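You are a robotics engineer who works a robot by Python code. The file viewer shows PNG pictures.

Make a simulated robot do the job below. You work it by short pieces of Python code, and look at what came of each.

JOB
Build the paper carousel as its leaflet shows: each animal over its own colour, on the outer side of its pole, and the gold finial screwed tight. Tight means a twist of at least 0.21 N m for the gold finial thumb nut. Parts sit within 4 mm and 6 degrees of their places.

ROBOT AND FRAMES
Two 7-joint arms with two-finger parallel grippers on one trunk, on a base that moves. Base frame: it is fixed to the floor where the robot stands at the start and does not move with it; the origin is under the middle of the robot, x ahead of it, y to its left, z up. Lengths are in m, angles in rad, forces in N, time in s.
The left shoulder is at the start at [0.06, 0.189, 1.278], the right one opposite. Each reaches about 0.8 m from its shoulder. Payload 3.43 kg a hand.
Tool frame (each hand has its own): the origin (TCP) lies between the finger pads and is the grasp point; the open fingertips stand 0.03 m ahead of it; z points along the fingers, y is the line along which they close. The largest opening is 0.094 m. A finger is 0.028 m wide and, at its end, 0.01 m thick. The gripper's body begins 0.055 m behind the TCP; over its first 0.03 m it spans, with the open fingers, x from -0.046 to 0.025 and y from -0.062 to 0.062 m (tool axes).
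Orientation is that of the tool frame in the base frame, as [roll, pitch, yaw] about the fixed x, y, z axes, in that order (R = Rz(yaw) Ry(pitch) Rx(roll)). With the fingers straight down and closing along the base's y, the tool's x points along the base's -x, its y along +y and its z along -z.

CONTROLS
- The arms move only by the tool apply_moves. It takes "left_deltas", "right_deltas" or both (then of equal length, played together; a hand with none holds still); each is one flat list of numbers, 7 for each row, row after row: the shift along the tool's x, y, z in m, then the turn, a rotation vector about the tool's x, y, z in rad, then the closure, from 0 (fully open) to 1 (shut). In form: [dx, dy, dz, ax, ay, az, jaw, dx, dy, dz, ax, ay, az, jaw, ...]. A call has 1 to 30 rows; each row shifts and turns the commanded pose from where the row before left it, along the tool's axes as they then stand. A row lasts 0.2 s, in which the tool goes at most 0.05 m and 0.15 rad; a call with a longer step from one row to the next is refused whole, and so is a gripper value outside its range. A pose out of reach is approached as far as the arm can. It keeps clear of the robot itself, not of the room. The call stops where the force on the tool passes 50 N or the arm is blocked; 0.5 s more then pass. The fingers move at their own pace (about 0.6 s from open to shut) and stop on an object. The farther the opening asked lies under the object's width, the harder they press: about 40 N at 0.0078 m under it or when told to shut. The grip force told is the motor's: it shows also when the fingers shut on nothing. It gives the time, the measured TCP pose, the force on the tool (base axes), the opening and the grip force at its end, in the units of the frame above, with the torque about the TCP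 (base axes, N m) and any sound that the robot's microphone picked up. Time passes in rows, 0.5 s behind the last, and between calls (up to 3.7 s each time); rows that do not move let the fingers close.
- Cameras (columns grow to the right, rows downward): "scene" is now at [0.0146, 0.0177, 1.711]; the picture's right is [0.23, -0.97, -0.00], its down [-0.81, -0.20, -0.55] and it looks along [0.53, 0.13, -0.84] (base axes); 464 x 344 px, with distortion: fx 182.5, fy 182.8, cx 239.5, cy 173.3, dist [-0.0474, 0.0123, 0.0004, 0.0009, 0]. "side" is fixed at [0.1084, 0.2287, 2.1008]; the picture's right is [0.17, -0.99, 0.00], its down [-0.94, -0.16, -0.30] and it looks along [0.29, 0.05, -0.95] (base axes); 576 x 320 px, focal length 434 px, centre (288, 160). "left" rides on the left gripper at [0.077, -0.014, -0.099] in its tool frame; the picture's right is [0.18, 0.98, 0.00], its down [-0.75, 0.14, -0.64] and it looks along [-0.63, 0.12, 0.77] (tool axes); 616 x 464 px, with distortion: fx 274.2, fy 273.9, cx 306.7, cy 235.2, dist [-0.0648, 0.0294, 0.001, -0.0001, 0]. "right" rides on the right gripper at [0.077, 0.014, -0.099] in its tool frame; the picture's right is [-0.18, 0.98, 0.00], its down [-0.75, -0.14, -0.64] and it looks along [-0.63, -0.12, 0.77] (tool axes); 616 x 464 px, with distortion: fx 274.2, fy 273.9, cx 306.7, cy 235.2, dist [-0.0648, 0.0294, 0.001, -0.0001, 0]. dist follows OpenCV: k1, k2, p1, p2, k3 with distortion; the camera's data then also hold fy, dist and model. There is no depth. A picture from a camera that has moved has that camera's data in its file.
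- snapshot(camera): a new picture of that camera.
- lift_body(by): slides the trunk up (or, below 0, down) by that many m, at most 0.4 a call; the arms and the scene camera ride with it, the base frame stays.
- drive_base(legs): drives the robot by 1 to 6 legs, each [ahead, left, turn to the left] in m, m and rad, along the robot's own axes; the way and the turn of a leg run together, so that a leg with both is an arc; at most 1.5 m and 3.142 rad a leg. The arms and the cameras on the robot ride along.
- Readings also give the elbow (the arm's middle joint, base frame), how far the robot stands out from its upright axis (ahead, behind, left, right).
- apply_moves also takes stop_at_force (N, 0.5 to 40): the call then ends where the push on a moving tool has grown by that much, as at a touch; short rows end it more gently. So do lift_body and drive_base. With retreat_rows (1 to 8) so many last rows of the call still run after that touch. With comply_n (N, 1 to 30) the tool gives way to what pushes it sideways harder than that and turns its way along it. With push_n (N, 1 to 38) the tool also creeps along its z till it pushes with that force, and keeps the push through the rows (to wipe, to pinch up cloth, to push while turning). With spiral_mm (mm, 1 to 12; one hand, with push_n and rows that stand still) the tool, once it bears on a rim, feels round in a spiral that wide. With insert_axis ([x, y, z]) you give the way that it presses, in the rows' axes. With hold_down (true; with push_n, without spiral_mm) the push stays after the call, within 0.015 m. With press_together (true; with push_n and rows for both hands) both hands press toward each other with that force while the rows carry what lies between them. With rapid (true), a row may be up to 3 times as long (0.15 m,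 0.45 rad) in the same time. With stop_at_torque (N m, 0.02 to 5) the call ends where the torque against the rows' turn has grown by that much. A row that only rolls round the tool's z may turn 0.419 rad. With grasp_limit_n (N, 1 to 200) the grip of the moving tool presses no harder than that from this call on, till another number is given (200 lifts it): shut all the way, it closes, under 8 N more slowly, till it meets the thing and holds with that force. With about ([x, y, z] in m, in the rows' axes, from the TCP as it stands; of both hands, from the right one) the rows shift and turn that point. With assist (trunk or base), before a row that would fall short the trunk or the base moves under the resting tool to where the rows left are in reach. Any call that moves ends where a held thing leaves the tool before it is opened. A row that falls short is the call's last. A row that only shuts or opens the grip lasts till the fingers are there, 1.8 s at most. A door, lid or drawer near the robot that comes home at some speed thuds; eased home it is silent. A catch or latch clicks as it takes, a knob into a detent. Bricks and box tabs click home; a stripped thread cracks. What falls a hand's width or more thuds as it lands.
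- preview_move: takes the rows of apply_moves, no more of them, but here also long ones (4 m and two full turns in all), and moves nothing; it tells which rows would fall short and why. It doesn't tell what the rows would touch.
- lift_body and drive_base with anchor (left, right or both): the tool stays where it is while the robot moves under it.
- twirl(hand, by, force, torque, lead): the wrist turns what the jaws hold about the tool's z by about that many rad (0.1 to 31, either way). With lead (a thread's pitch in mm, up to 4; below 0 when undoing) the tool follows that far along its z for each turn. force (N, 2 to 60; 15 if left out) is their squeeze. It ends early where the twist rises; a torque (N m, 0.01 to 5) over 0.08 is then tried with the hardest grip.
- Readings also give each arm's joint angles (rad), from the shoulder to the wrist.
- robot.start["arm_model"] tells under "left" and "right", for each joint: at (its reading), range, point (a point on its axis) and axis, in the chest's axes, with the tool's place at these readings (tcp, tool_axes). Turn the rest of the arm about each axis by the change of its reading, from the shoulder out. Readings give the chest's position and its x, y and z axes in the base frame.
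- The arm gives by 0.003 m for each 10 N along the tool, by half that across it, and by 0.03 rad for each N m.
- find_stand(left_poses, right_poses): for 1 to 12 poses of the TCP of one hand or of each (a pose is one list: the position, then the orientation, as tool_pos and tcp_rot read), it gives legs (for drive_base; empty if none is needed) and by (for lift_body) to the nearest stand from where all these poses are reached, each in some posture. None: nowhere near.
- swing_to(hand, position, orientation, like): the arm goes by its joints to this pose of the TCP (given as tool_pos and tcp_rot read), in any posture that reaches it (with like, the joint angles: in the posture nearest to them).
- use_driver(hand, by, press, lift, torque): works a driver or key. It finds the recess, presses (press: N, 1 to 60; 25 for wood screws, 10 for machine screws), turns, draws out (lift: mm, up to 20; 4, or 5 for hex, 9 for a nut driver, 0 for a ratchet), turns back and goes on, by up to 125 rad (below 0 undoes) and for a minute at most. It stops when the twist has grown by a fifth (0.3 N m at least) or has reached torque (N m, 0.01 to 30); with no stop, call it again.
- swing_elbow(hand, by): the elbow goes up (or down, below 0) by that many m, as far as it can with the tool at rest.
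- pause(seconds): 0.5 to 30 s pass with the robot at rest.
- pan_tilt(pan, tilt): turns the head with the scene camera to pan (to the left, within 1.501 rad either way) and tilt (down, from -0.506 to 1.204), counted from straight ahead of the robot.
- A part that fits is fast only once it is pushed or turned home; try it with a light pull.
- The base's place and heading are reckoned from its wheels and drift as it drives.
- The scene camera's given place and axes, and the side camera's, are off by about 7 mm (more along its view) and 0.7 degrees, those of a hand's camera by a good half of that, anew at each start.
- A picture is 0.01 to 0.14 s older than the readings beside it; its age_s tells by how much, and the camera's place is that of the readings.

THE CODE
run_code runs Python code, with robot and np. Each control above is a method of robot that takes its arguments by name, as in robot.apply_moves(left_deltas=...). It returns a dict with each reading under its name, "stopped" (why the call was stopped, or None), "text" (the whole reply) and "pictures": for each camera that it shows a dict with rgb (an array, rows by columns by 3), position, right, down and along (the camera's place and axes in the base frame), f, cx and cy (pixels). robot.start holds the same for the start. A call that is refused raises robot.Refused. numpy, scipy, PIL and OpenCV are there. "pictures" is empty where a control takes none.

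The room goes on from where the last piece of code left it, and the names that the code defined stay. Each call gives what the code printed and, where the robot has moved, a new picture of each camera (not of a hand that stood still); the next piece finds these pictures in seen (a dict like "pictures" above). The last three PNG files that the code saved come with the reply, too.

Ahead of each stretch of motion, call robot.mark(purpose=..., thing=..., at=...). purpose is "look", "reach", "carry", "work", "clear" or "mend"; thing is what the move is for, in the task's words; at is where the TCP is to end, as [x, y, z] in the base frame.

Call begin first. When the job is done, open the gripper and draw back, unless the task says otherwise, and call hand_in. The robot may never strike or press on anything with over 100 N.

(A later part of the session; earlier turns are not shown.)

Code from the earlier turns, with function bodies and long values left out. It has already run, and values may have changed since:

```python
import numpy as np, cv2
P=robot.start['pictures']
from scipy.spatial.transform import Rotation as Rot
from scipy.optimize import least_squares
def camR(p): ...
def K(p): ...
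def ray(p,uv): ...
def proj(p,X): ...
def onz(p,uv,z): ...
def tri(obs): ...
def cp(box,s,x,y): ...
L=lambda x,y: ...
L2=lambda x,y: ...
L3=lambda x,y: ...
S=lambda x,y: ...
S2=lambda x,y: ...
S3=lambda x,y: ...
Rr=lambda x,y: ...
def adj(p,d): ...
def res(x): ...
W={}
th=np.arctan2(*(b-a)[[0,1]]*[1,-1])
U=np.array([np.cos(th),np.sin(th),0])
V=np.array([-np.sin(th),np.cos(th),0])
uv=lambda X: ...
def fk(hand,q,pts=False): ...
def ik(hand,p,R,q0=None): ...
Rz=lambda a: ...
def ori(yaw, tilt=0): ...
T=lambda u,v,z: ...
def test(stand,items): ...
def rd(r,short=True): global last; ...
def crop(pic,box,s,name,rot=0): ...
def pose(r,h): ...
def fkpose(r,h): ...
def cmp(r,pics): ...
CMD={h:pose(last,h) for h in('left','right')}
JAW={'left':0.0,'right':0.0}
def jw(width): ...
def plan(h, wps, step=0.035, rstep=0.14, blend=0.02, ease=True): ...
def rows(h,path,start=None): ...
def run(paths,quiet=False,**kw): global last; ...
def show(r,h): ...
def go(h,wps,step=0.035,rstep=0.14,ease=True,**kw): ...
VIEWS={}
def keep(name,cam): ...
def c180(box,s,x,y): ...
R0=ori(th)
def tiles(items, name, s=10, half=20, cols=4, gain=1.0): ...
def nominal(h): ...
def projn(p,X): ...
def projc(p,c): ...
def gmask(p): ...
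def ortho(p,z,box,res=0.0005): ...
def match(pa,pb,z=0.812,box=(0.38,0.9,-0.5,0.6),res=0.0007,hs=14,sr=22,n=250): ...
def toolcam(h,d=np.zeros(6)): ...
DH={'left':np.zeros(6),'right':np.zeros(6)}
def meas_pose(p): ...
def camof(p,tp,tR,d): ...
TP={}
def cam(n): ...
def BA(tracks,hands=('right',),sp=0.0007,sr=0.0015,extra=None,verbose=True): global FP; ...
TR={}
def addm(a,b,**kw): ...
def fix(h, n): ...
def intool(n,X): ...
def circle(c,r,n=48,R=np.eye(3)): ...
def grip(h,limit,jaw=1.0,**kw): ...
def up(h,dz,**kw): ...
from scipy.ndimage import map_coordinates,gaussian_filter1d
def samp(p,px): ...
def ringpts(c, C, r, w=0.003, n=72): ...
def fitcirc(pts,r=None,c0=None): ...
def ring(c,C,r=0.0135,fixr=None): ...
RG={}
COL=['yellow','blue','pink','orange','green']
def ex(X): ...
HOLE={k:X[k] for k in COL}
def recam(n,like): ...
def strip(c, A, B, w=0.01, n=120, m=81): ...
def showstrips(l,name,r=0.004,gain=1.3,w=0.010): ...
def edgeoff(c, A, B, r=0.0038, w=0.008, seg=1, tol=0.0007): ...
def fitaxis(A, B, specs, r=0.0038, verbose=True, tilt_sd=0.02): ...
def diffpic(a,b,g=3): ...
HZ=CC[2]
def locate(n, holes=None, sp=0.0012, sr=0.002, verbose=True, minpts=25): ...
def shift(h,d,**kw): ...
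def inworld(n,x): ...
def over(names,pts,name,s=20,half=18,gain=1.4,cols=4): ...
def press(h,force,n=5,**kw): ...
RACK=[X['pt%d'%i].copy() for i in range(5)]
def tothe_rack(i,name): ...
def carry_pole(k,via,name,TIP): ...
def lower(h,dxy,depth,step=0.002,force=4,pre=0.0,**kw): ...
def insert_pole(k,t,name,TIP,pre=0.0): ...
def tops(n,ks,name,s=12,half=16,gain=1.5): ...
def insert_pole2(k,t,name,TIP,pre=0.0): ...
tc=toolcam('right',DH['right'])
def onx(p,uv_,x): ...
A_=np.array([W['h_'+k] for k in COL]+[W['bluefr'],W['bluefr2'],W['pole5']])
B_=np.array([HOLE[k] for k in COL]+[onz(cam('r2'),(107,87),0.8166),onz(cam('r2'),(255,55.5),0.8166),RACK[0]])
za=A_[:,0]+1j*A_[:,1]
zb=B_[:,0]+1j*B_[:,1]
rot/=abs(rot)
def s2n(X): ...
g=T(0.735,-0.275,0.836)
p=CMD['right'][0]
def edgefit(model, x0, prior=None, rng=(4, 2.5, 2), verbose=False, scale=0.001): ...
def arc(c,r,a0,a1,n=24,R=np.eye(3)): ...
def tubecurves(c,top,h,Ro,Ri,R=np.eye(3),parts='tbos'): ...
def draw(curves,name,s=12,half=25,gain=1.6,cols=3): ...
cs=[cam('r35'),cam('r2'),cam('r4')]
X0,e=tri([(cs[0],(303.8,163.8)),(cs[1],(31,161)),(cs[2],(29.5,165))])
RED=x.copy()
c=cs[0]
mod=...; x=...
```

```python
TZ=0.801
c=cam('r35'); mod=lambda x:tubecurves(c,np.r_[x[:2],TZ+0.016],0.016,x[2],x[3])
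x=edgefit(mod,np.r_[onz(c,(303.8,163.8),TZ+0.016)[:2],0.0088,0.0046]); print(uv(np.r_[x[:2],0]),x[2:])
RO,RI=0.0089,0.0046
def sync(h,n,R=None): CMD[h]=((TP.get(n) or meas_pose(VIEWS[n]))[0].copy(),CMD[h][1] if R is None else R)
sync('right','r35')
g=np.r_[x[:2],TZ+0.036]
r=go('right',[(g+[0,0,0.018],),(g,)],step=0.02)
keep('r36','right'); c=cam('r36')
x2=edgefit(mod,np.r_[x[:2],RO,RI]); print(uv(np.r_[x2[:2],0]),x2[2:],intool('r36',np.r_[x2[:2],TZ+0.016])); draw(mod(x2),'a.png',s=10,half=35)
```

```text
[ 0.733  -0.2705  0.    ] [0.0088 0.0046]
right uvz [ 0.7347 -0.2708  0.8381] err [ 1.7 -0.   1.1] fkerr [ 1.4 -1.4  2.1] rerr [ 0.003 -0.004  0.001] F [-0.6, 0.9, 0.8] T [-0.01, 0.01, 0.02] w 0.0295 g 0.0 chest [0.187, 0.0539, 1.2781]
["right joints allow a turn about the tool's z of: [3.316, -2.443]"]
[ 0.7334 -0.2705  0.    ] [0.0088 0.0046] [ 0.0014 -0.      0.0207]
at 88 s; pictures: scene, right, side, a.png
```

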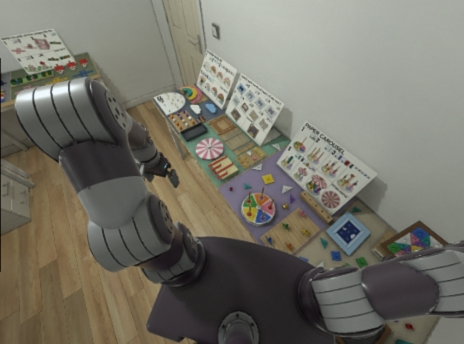

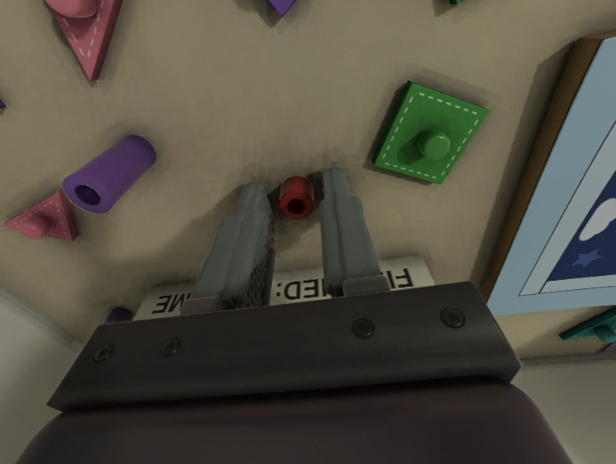

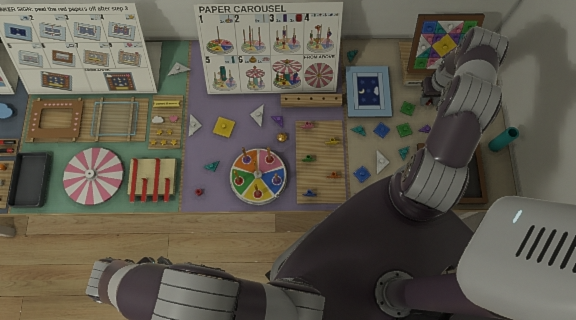

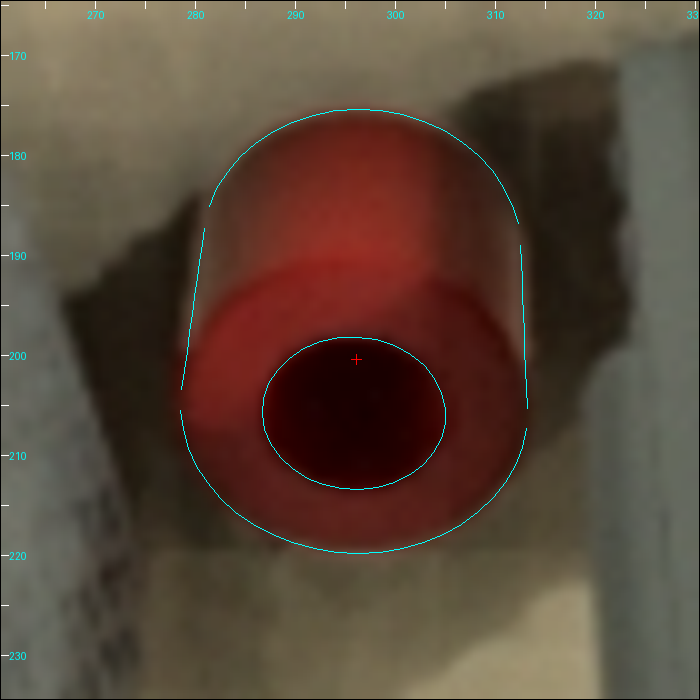

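```python
sync('right','r36'); p,R=CMD['right']
r=run({'right':[(p-[0,0,0.0015],R,JAW['right']),(p-[0,0,0.0015],R,1.0)]},grasp_limit_n=12)
SP=np.array([0.0014,0.0,0.0352])   # bottom of the held spacer in the tool frame
Rk=ori(th+0.16); PTZ=HZ+0.1087
g=np.r_[HOLE['pink'][:2],PTZ+0.016]-Rk@SP
robot.mark(purpose='carry',thing='red spacer',at=np.r_[g[:2],0.893].tolist())
r=go('right',[(p+[0,0,0.05],),(p+[0,0,0.12]-0.03*U+0.05*V,),(T(0.575,0.17,1.01),Rk),(g+[0,0,0.012],),(g,)],step=0.04)
keep('r37','right');locate('r37'); crop(VIEWS['r37'],(150,0,500,260),4,'a.png')
```

```text
right uvz [ 0.7345 -0.2698  0.8355] err [-0.3  0.8 -0.7] fkerr [-1.2  0.2  0.3] rerr [0.004 0.001 0.   ] F [0.6, -0.7, -0.3] T [0.0, 0.0, -0.01] w 0.0162 g 11.8 chest [0.1871, 0.054, 1.2781]
["right joints allow a turn about the tool's z of: [3.316, -2.443]"]
right uvz [0.549  0.2482 0.9865] err [-1.9  1.4 -1.1] fkerr [-2.2  0.9  0.3] rerr [-0.002 -0.002 -0.001] F [-0.6, 0.3, -0.8] T [-0.05, 0.01, 0.02] w 0.0159 g 12.3 chest [0.1868, 0.0558, 1.2779]
["right joints allow a turn about the tool's z of: [2.094, -3.84]"]
r37 corr [-1.5 -0.9 -0.3  0.8 -0.2 -1.2] n 243 med 0.1
at 94 s; pictures: scene, right, side, a.png
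```

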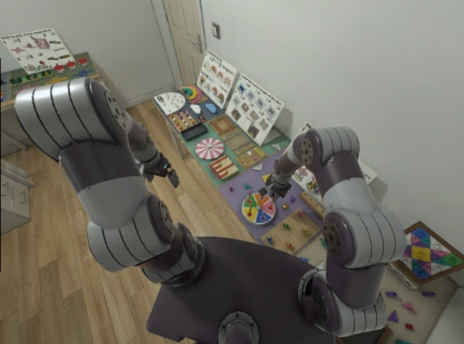

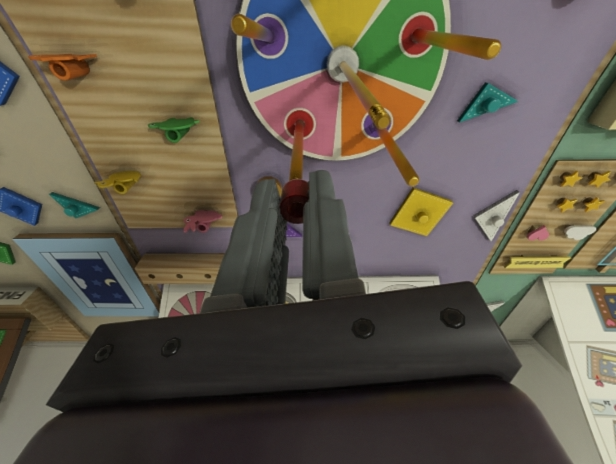

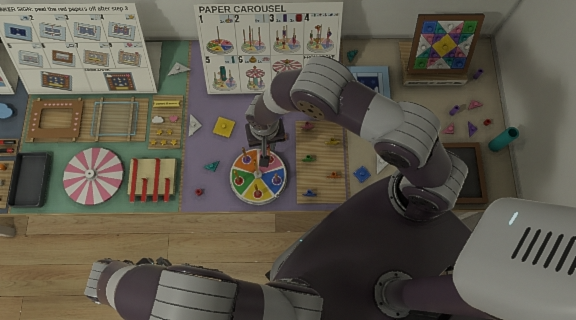

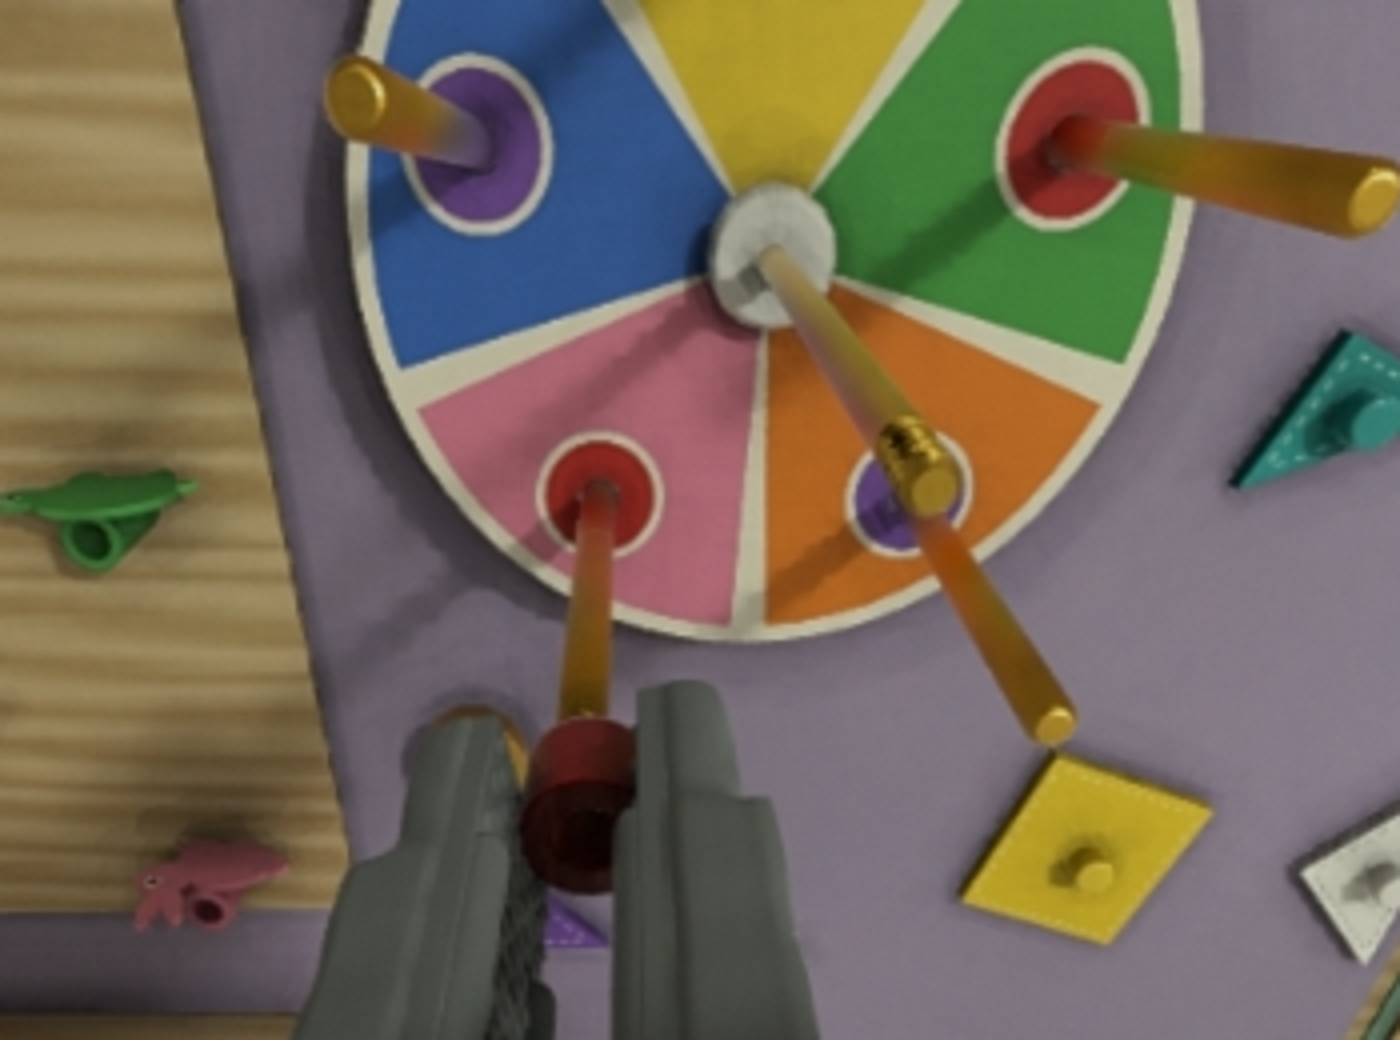

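```python
VN=['r5','r15','r17','r18o','r20','r22o','r24','r26o','r30','r32','r34','r37']
for k in COL: TR[k]=[(n,px,0.2) for (n,kk),px in RG.items() if kk==k and n in('r1','l1')]
for n in VN:
    c=cam(n)
    for k in COL:
        px=projn(c,HOLE[k])[0]
        if not(15<px[0]<600 and 15<px[1]<300): continue
        C,r_,m=ring(c,HOLE[k])
        if C is not None and m>=50: TR[k].append((n,projn(c,C)[0],0.15))
def polecurves(c,top,foot,L=0.05):
    z=(top-foot)/np.linalg.norm(top-foot); xx=np.cross([0,1,0],z); xx/=np.linalg.norm(xx); R=np.c_[xx,np.cross(z,xx),z]
    return tubecurves(c,top-0.0012*z,L,0.004,0,R,'s')+[(c,arc(top,0.0028,0,2*np.pi,24,R))]
def fitpole(k,names,z=None,x0=None,show_=None):
    cs=[cam(n) for n in names]; foot=HOLE[k]-[0,0,0.008]
    mod=lambda x:sum([polecurves(c,np.r_[x[:2],x[2] if z is None else z],foot) for c in cs],[])
    x=edgefit(mod,HOLE[k]+[0,0,0.108] if x0 is None else x0,rng=(2.5,2,1.5))
    if z is not None: x[2]=z
    if show_: tiles([(c,projn(c,x)[0],[projn(c,X_) for _,X_ in polecurves(c,x,foot)]) for c in cs],show_,s=10,half=16,gain=1.5,cols=5)
    return x
for k,ns in [('green',['r15','r17','r18o','r20','r22o','r24','r26o','r30','r32','r37']),('orange',['r22o','r24','r32','r34','r37']),('yellow',['r18o','r24','r26o','r30'])]:
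    x=fitpole(k,ns,show_='a.png' if k=='green' else None); print(k,uv(x-HOLE[k])*1e3)
    TR['top'+k]=[]
    for n in ns:
        y=fitpole(k,[n],z=x[2],x0=x); print('  ',n,np.round(uv(y-x)*1e3,2)); TR['top'+k].append((n,projn(cam(n),y)[0],0.3))
```

```text
green [ -0.5207  -0.4231 108.6399]
   r15 [ 2.31 -0.23  0.  ]
   r17 [-0.3  0.1  0. ]
   r18o [0.21 0.21 0.  ]
   r20 [0.14 0.04 0.  ]
   r22o [ 0.05 -0.04  0.  ]
   r24 [-0.   -0.01  0.  ]
   r26o [-0.24 -0.01  0.  ]
   r30 [-0.1   0.14  0.  ]
   r32 [-0.04 -0.06  0.  ]
   r37 [0.03 0.06 0.  ]
orange [  0.1773   0.6214 108.0324]
   r22o [ 0.14 -0.02  0.  ]
   r24 [-0.   -0.07  0.  ]
   r32 [-0.12 -0.2   0.  ]
   r34 [-0.08  0.09  0.  ]
   r37 [-0.06 -0.07  0.  ]
yellow [  0.4034  -0.1553 108.7071]
   r18o [0.61 0.12 0.  ]
   r24 [ 0.01 -0.16  0.  ]
   r26o [-0.11 -0.07  0.  ]
   r30 [-0.1   0.04  0.  ]
at 94 s; pictures: a.png
```

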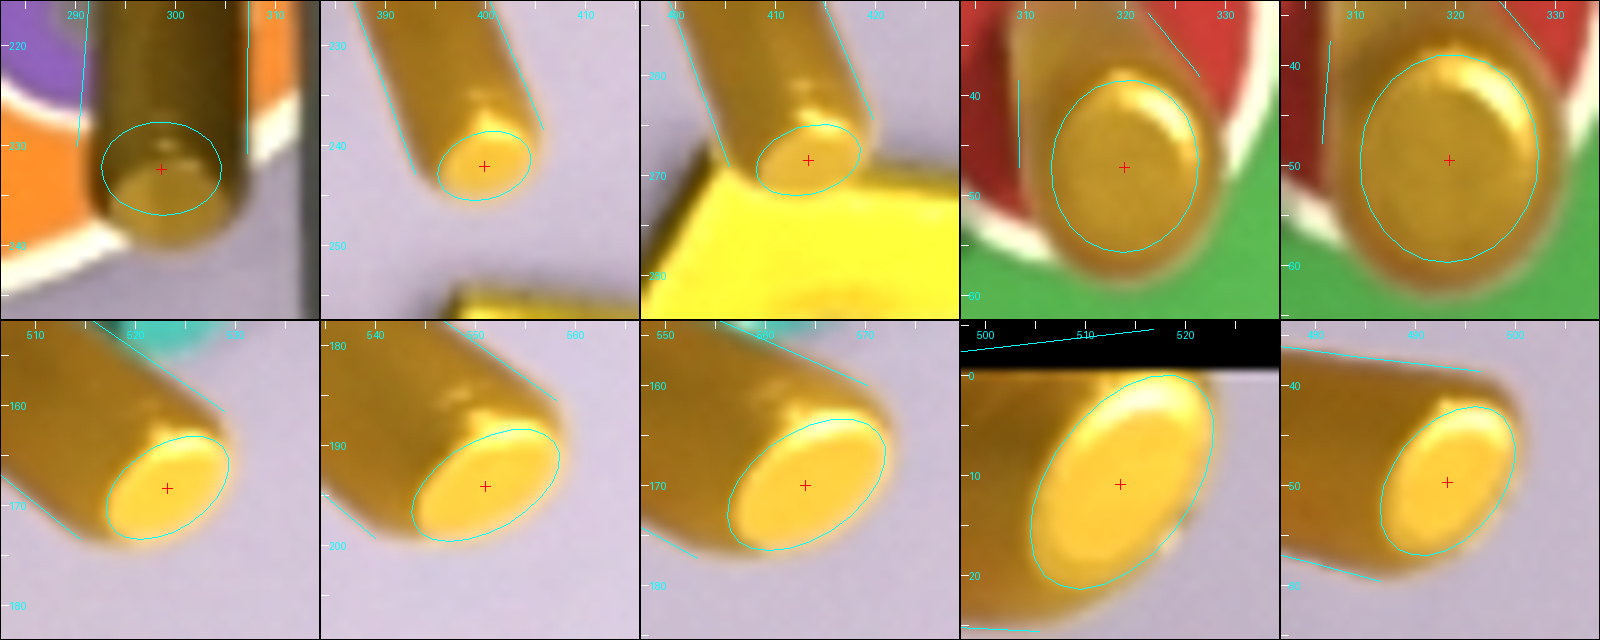

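```python
PT=0.1085; PTZ=HZ+PT
TOP={k:fitpole(k,ns,z=PTZ) for k,ns in [('green',['r24','r26o','r30','r32','r37']),('orange',['r24','r32','r34','r37']),('yellow',['r24','r26o','r30']),('pink',['r34'])]}
TOP['blue']=fitpole('blue',['r37'],z=PTZ,x0=onz(cam('r37'),(238.5,24),PTZ))
for k in TOP: print(k,uv(TOP[k]-HOLE[k])*1e3)
def toolview(n):
    h=VIEWS[n]['cam']; t=toolcam(h,DH[h]); t['rgb']=VIEWS[n]['rgb']; return t
FLIP=np.diag([1.,-1,-1])
def fitheld(n,ztop,h,x0=(0.001,0),parts='tob',name='a.png',Ro=None,Ri=None):
    t=toolview(n); mod=lambda x:tubecurves(t,np.r_[x[:2],ztop],h,Ro or RO,Ri or RI,FLIP,parts)
    x=edgefit(mod,np.array(x0),rng=(3,2,1.5)); return x,mod(x)
xs,cv=fitheld('r37',0.0192,0.016); print(xs)
c=cam('r37'); pc=polecurves(c,TOP['pink'],HOLE['pink']-[0,0,0.008])
tiles([(c,(295,195),[projn(t_,X_) for t_,X_ in cv]+[projn(c,X_) for _,X_ in pc])],'a.png',s=14,half=35,gain=2.2)
SP=np.r_[xs,0.0352]; t=inworld('r37',SP); print('off',uv(t-TOP['pink'])*1e3)
```

```text
green [ -0.515   -0.3065 108.4937]
orange [ -0.2362   0.3692 108.4772]
yellow [  0.4108  -0.1495 108.5043]
pink [ -0.0747   0.5109 108.5251]
blue [-10.5114   0.4273 108.4997]
[-0.0001  0.0003]
off [-1.4579  1.385  15.0407]
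at 94 s; pictures: a.png
```

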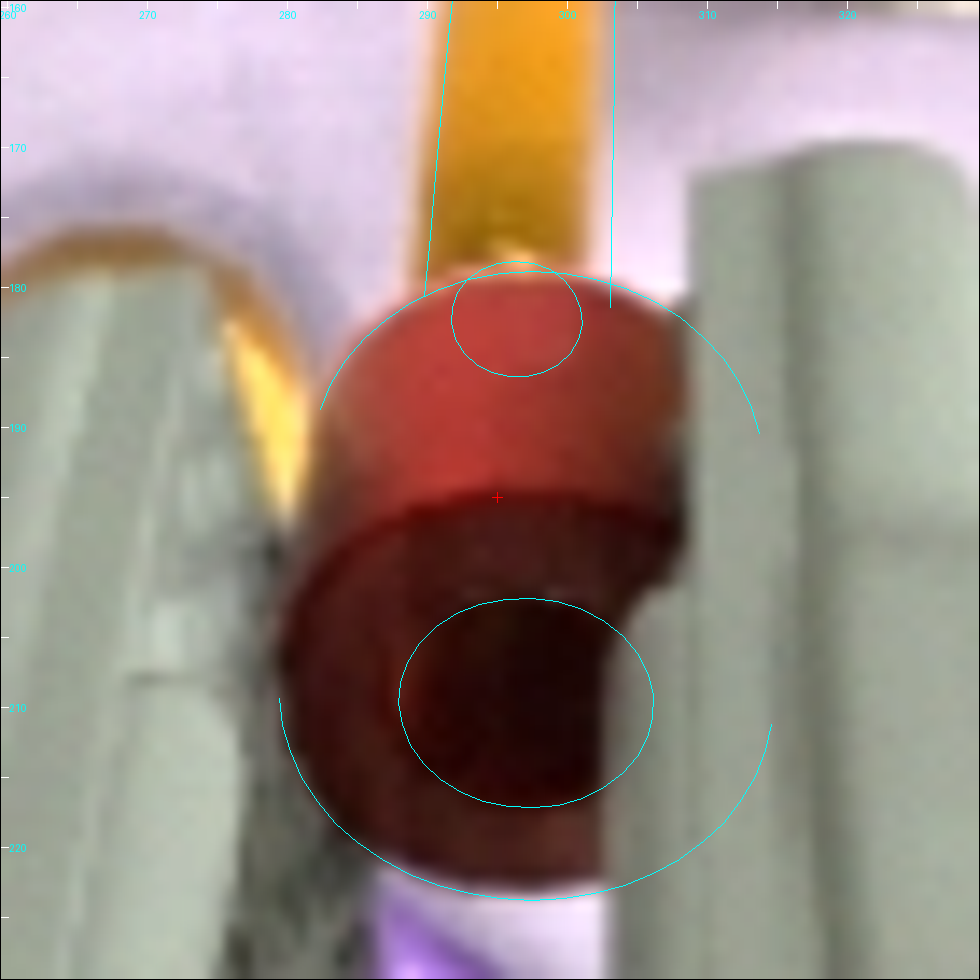

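```python
def thread(h,d,gap,total,force=2.5,slow=0.0025,fast=0.005,**kw):
    # shift by d, then down by total; slow while the bore meets the pole's top, gap below
    p,R=CMD[h]; p1=p+np.r_[d[:2],0]; zs=[]; z=0.0
    while z<total-1e-6:
        z=min(total,z+(slow if gap-0.007<z<gap+0.003 else fast)); zs.append(z)
    return run({h:[(p1-[0,0,z],R,JAW[h]) for z in zs]},stop_at_force=force,**kw)
TOP['pink']=TOP['pink']-0.00065*V
SP=np.array([0.0003,0.0003,0.0347]); t=inworld('r37',SP); sync('right','r37')
r=thread('right',TOP['pink']-t,t[2]-PTZ,TP['r37'][0][2]-0.893)
keep('r38','right');locate('r38'); print(uv(inworld('r38',SP)-HOLE['pink'])*1e3)
keep('l38','left'); crop(VIEWS['r38'],(200,100,400,320),5,'a.png')
```

```text
right uvz [0.5527 0.2459 0.8937] err [3.2 0.6 0.7] fkerr [ 1.7 -1.   1.6] rerr [-0.002 -0.002 -0.001] F [-0.2, -1.0, 0.2] T [0.01, 0.01, 0.02] w 0.0159 g 11.3 chest [0.1868, 0.056, 1.2779]
["right joints allow a turn about the tool's z of: [2.094, -3.84]"]
r38 corr [-0.3 -0.1  0.1  0.5 -0.6 -2.8] n 207 med 0.08
[ 1.6235 -0.2389 32.0394]
at 99 s; pictures: scene, right, side, a.png
```

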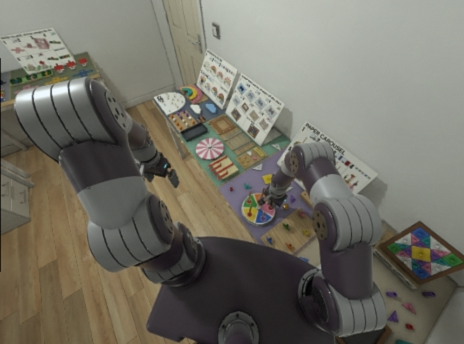

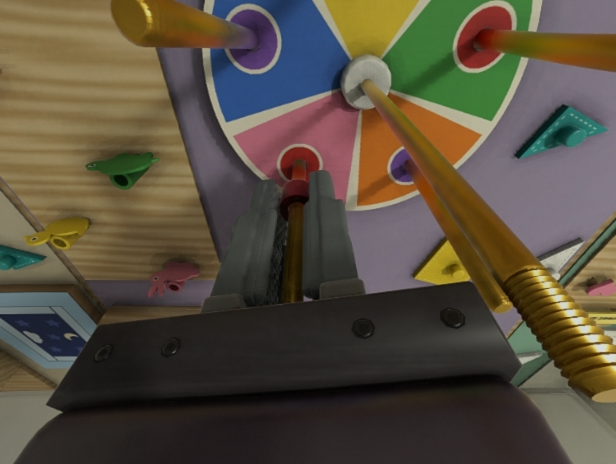

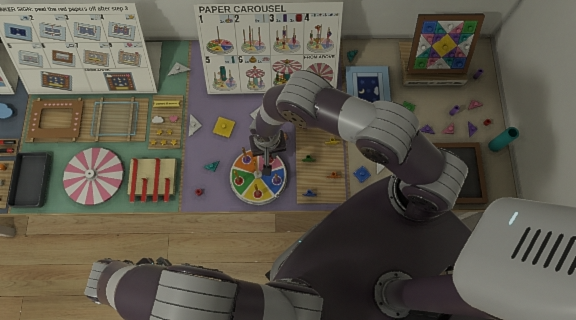

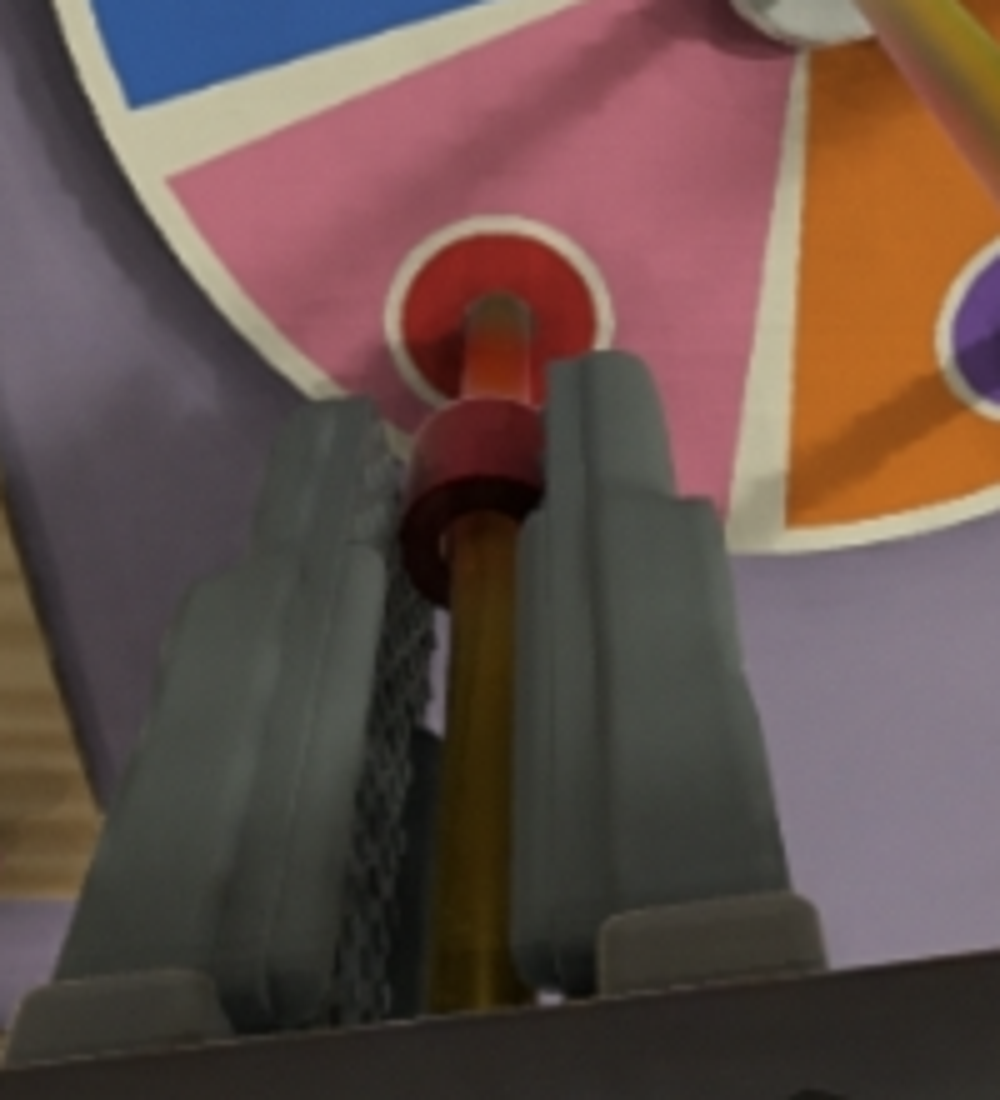

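```python
sync('right','r38'); p,R=CMD['right']; p1=p-0.0012*U-[0,0,0.005]
r=run({'right':[(p1,R,1.0)]*2},stop_at_force=2.5)
robot.mark(purpose='clear',thing='red spacer',at=(p1+[0,0,0.1]).tolist())
r=run({'right':[(p1,R,jw(0.027))]})
r=go('right',[(np.r_[p1[:2],0.985],)],step=0.025)
keep('r39','right');locate('r39'); crop(VIEWS['r39'],(200,0,500,260),4,'a.png')
tops('r39',['pink','orange','green'],'b.png',half=24,s=10)
```

```text
right uvz [0.5504 0.246  0.8892] err [ 0.4  0.2 -0.2] fkerr [ 0.4 -1.1  0.2] rerr [-0.003  0.    -0.001] F [-0.4, -0.4, 0.2] T [0.01, 0.03, -0.01] w 0.0159 g 11.5 chest [0.1868, 0.0561, 1.2779]
["right joints allow a turn about the tool's z of: [2.094, -3.84]"]
right uvz [0.55   0.2466 0.8894] err [-0.1  0.7  0. ] fkerr [-0.4 -0.8  0.4] rerr [-0.005 -0.001 -0.001] F [-0.5, 0.0, -0.9] T [0.01, 0.03, 0.0] w 0.0272 g 0.0 chest [0.1867, 0.056, 1.2779]
["right joints allow a turn about the tool's z of: [2.094, -3.84]"]
right uvz [0.5511 0.2455 0.9826] err [ 1.2 -0.2 -2.4] fkerr [ 0.3 -1.1  0.6] rerr [ 0.    -0.003 -0.001] F [0.3, 0.6, 0.0] T [0.05, -0.01, 0.0] w 0.0272 g 0.1 chest [0.1866, 0.0557, 1.2779]
["right joints allow a turn about the tool's z of: [2.094, -3.84]"]
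r39 corr [-1.   0.2  0.6  0.6 -0.1 -1.5] n 216 med 0.09
at 102 s; pictures: scene, right, side, a.png, b.png
```

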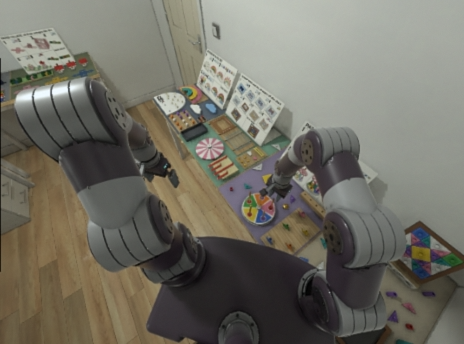

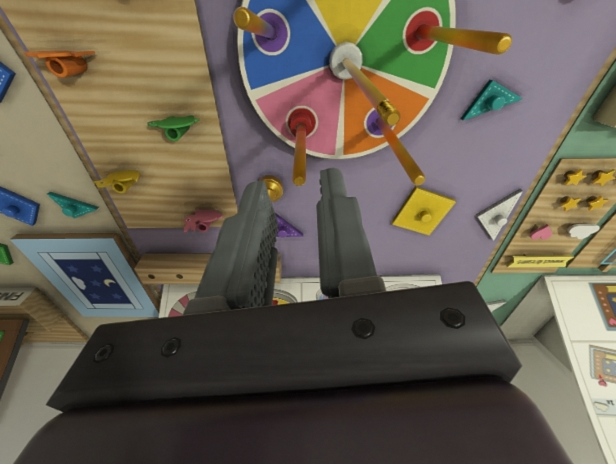

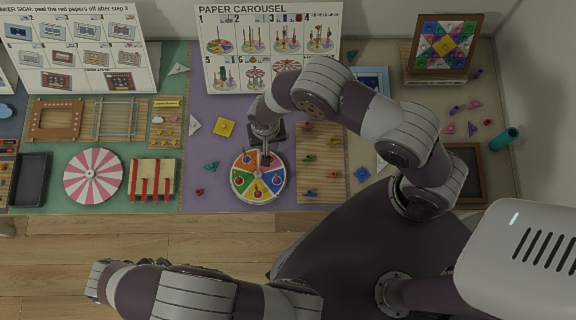

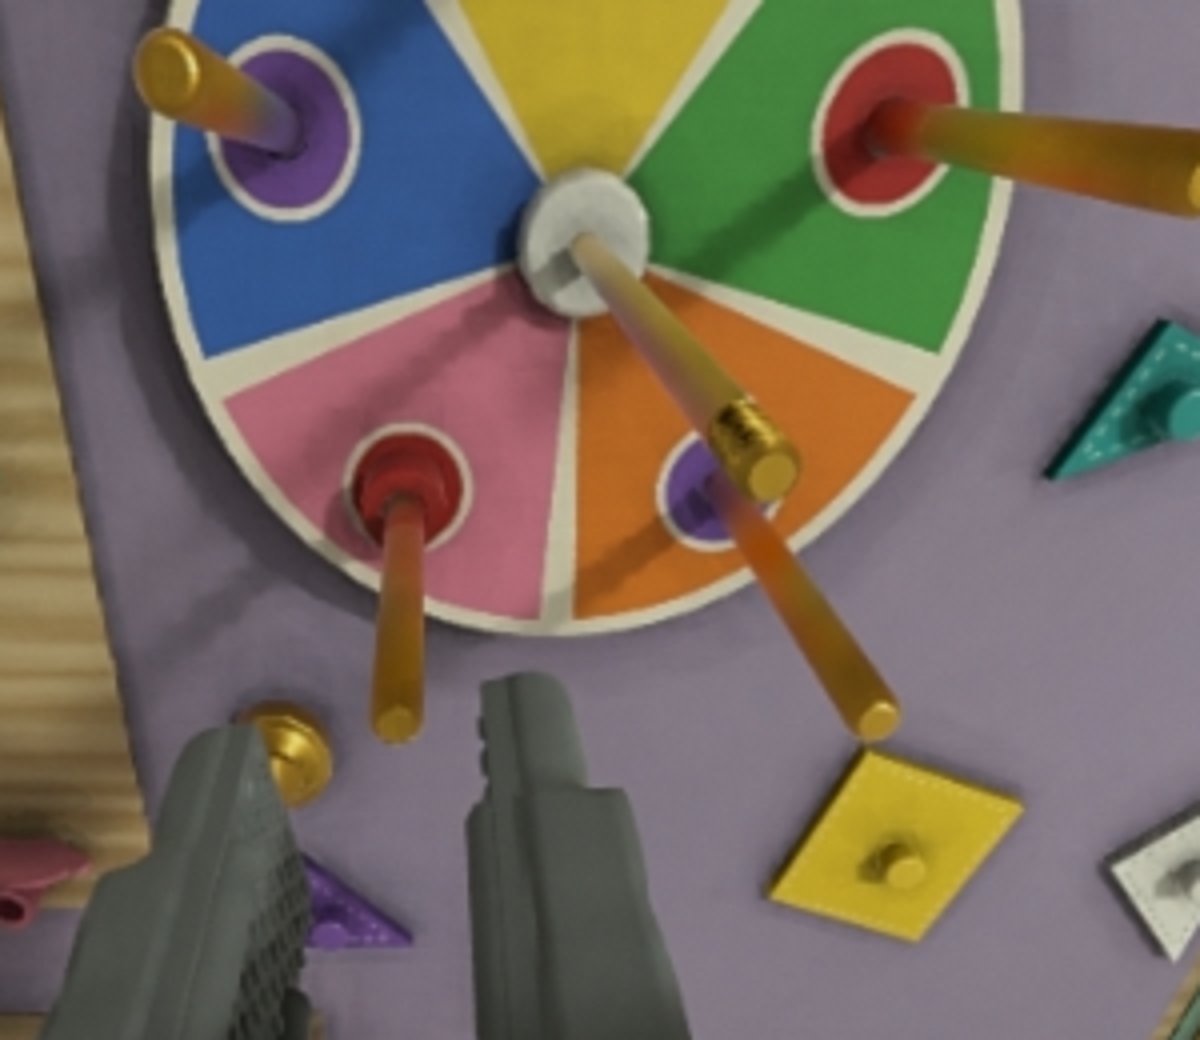

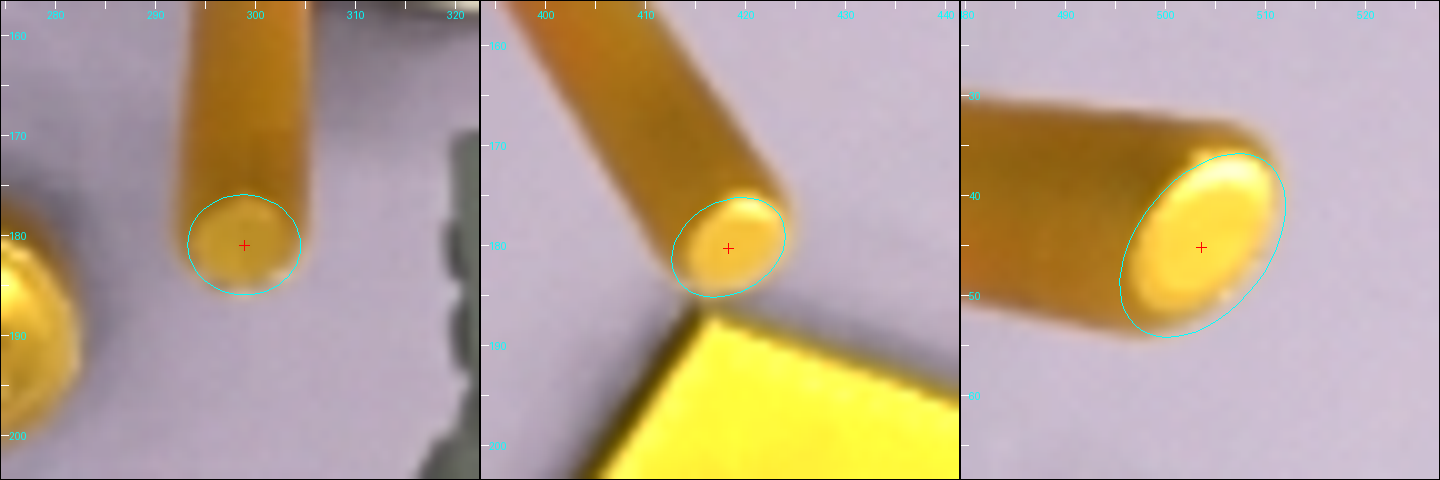

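```python
sync('right','r39'); p=CMD['right'][0]
x=W['pur1n']; g=np.r_[x[:2],TZ+0.042+0.018]
robot.mark(purpose='reach',thing='purple spacer',at=g.tolist())
r=go('right',[(p+[0,0,0.008]-0.04*V+0.012*U,None,jw(0.032)),(T(0.675,-0.22,0.965),R0),(g+[0,0,0.06],),(g+[0,0,0.02],),(g,)],step=0.04)
def fittube(n,x0,h,name='a.png',s=8,half=45):
    c=cam(n); mod=lambda x:tubecurves(c,np.r_[x[:2],TZ+h],h,RO,RI)
    x=edgefit(mod,np.array(x0[:2]),rng=(5,3,2)); draw(mod(x),name,s=s,half=half); X_=np.r_[x[:2],TZ+h]; print(uv(X_),'in tool',intool(n,X_)); return X_
keep('r40','right'); X_=fittube('r40',x,0.042)
```

```text
right uvz [ 0.6968 -0.3448  0.8604] err [ 2.  -0.2 -0.6] fkerr [ 1.1 -0.7  1.1] rerr [ 0.002 -0.001  0.002] F [0.0, 0.7, 0.1] T [-0.02, -0.01, 0.02] w 0.0318 g 0.1 chest [0.1876, 0.0537, 1.276]
["right joints allow a turn about the tool's z of: [3.665, -2.269]"]
[ 0.6958 -0.3456  0.843 ] in tool [ 0.0005 -0.0011  0.0181]
at 106 s; pictures: scene, right, side, a.png
```

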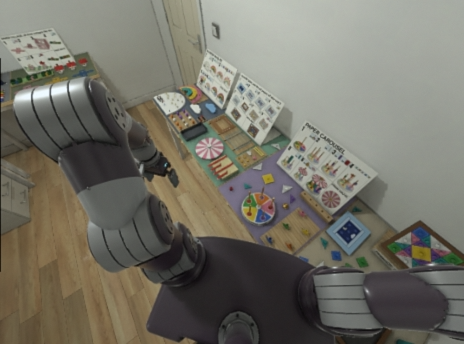

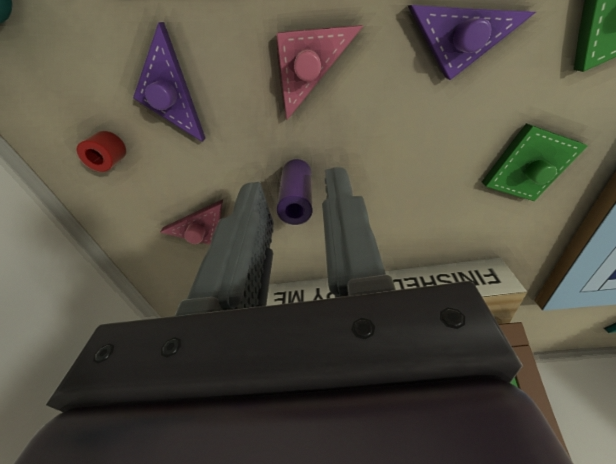

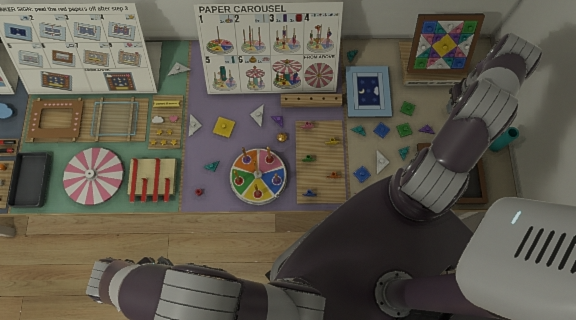

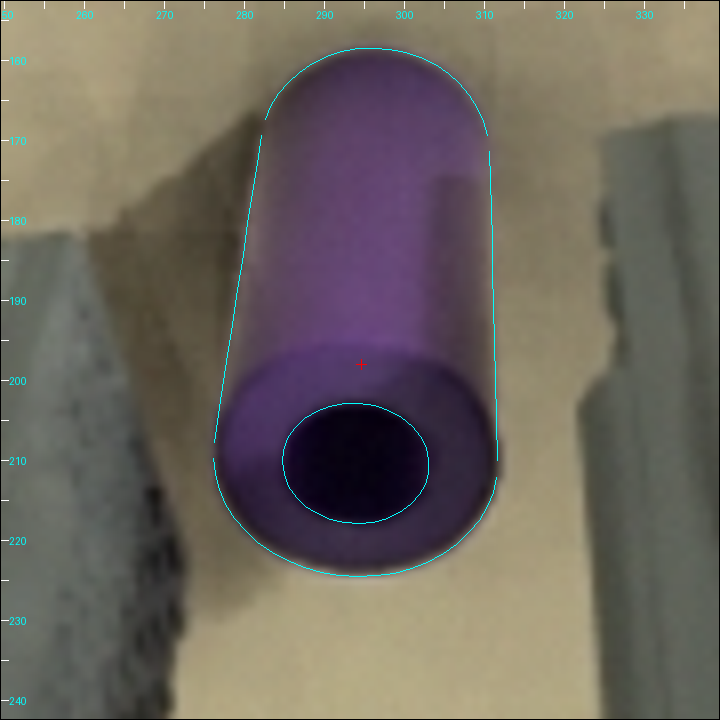

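```python
sync('right','r40'); p,R=CMD['right']
r=run({'right':[(p-0.0008*V,R,1.0)]},grasp_limit_n=12)
SP=np.array([0.0005,0.0002,0.060]); Rk=R0
g=np.r_[TOP['orange'][:2],PTZ+0.022]-Rk@SP
robot.mark(purpose='carry',thing='purple spacer',at=np.r_[g[:2],0.889].tolist())
r=go('right',[(p+[0,0,0.045],),(p+[0,0,0.11]-0.01*U+0.06*V,),(T(0.60,0.24,1.035),Rk),(g+[0,0,0.012],),(g,)],step=0.04)
def fitheld2(n,ztop,h,x0=(0.0005,0),tilt_sd=0.02):
    # held tube: top x,y and lean about y,x
    t=toolview(n)
    def mod(x): 
        R=Rot.from_rotvec([x[3],x[2],0]).as_matrix()@FLIP; return tubecurves(t,np.r_[x[:2],ztop],h,RO,RI,R,'tobs')
    x=edgefit(mod,np.r_[x0,0,0],rng=(3,2,1.5),prior=lambda x:x[2:]/tilt_sd)
    R=Rot.from_rotvec([x[3],x[2],0]).as_matrix(); top=np.r_[x[:2],ztop]
    return top,top+h*R[:,2],mod(x),x[2:]
def hovercheck(n,k,ztop,h,x0=None):
    keep(n,VIEWS[n]['cam'] if n in VIEWS else 'right'); locate(n); c=cam(n)
    top,bot,cv,tl=fitheld2(n,ztop,h); print('held top',top,'bottom',bot,'tilt',tl)
    pt=fitpole(k,[n],z=PTZ,x0=TOP[k] if x0 is None else x0); print('pole top - hole',uv(pt-HOLE[k])*1e3,'vs map',uv(pt-TOP[k])*1e3)
    pc=polecurves(c,pt,HOLE[k]-[0,0,0.008])
    tiles([(c,(295,185),[projn(t_,X_) for t_,X_ in cv]+[projn(c,X_) for _,X_ in pc]),(c,(295,185))],'a.png',s=8,half=48,gain=2.0)
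    t=inworld(n,bot); print('off',uv(t-pt)*1e3); return top,bot,pt
stop_,SP,pt=hovercheck('r41','orange',0.018,0.042)
```

```text
right uvz [ 0.6964 -0.345   0.8609] err [ 0.1  0.3 -0.2] fkerr [-0.5 -0.2  1.6] rerr [ 0.     0.    -0.002] F [-0.2, -0.2, 0.5] T [-0.01, -0.02, -0.02] w 0.0173 g 9.9 chest [0.1876, 0.0537, 1.276]
["right joints allow a turn about the tool's z of: [3.665, -2.269]"]
right uvz [0.5518 0.317  1.0193] err [0.8 0.4 1.1] fkerr [-0.7 -1.6  1.7] rerr [-0.002 -0.    -0.002] F [0.0, -0.7, 0.2] T [0.01, -0.03, -0.01] w 0.0172 g 10.3 chest [0.1862, 0.0565, 1.2751]
["right joints allow a turn about the tool's z of: [1.745, -4.014]"]
r41 corr [-0.6 -0.9 -0.3  1.1 -1.5 -0.9] n 258 med 0.12
held top [0.0005 0.     0.018 ] bottom [0.0003 0.0004 0.06  ] tilt [-0.0048 -0.0075]
pole top - hole [  0.5023   0.0277 108.4772] vs map [ 0.7385 -0.3415  0.    ]
off [-1.0006 -0.4886 22.642 ]
at 113 s; pictures: scene, right, side, a.png
```

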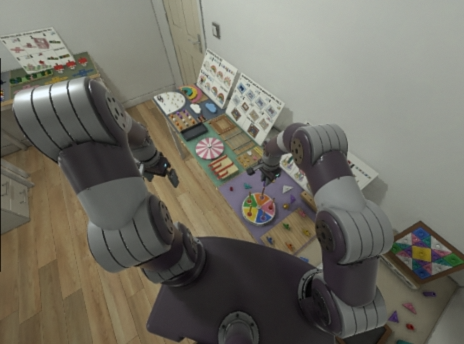

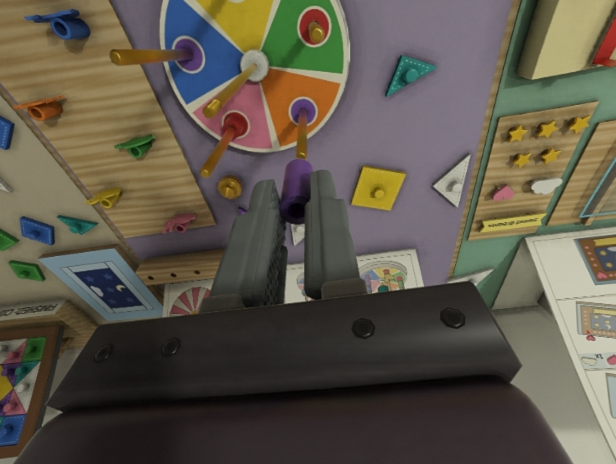

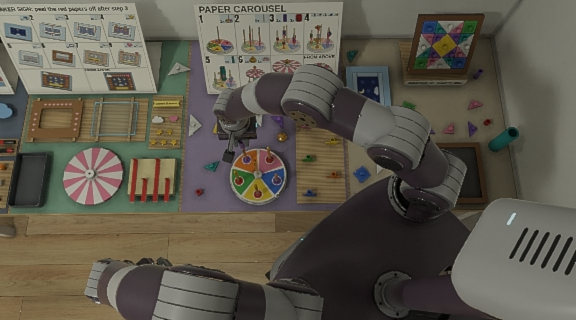

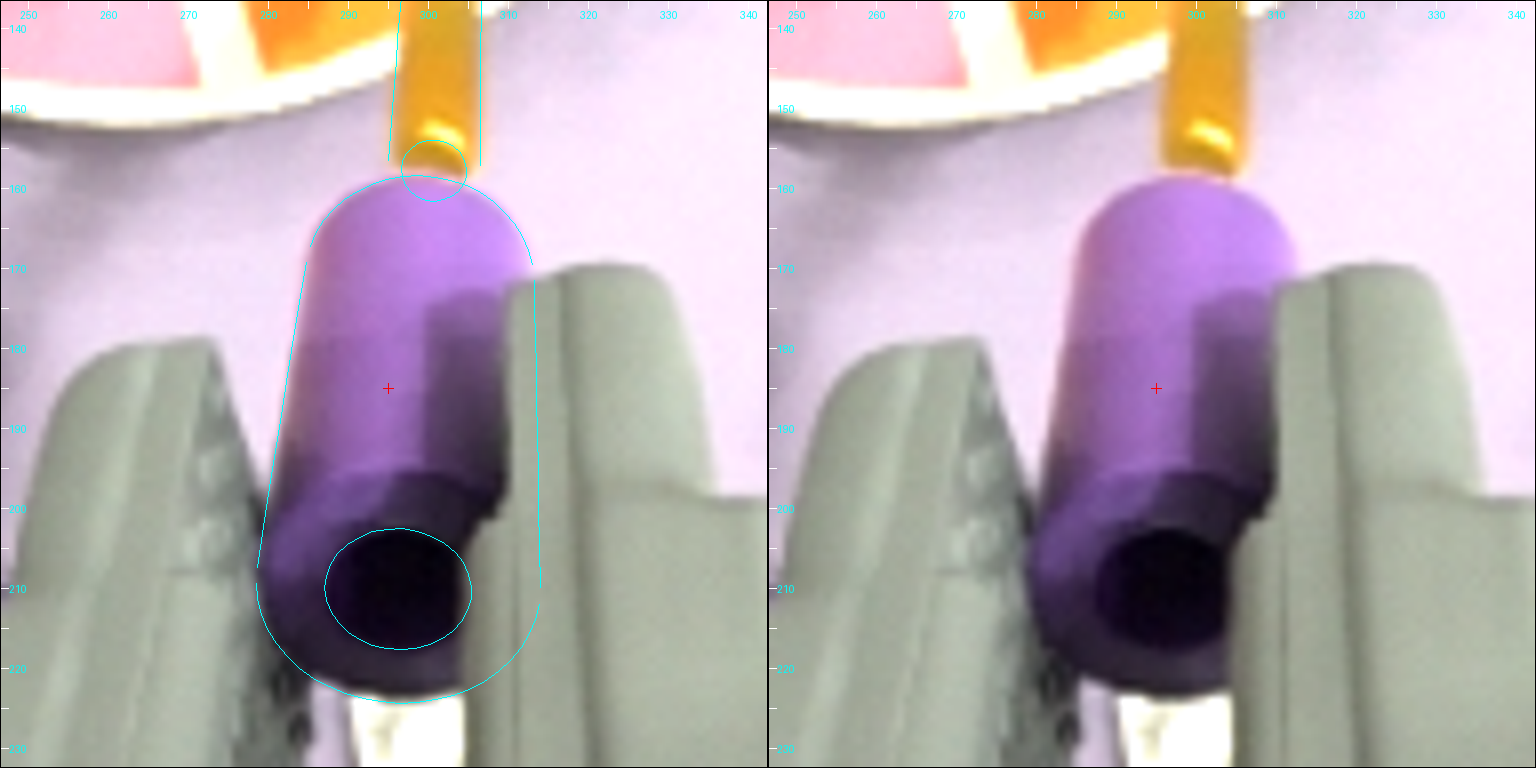

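```python
t=inworld('r41',SP); sync('right','r41'); tgt=0.7*TOP['orange']+0.3*pt
r=thread('right',(tgt-t)*0.8,t[2]-PTZ,t[2]-HZ-0.0025)
keep('r42','right');locate('r42'); print(uv(inworld('r42',SP)-HOLE['orange'])*1e3)
crop(VIEWS['r42'],(200,100,400,320),5,'a.png')
```

```text
right uvz [0.5516 0.3164 0.8896] err [ 0.9  0.1 -0.6] fkerr [-0.   0.2  1.7] rerr [-0.002 -0.    -0.002] F [-1.1, 0.3, 0.1] T [0.02, -0.01, -0.02] w 0.0172 g 9.6 chest [0.1861, 0.0567, 1.2751]
["right joints allow a turn about the tool's z of: [1.745, -4.014]"]
r42 corr [-1.5 -1.1 -0.7 -0.5 -1.1 -0.7] n 211 med 0.06
[-0.6731 -0.74    1.8455]
at 119 s; pictures: scene, right, side, a.png
```

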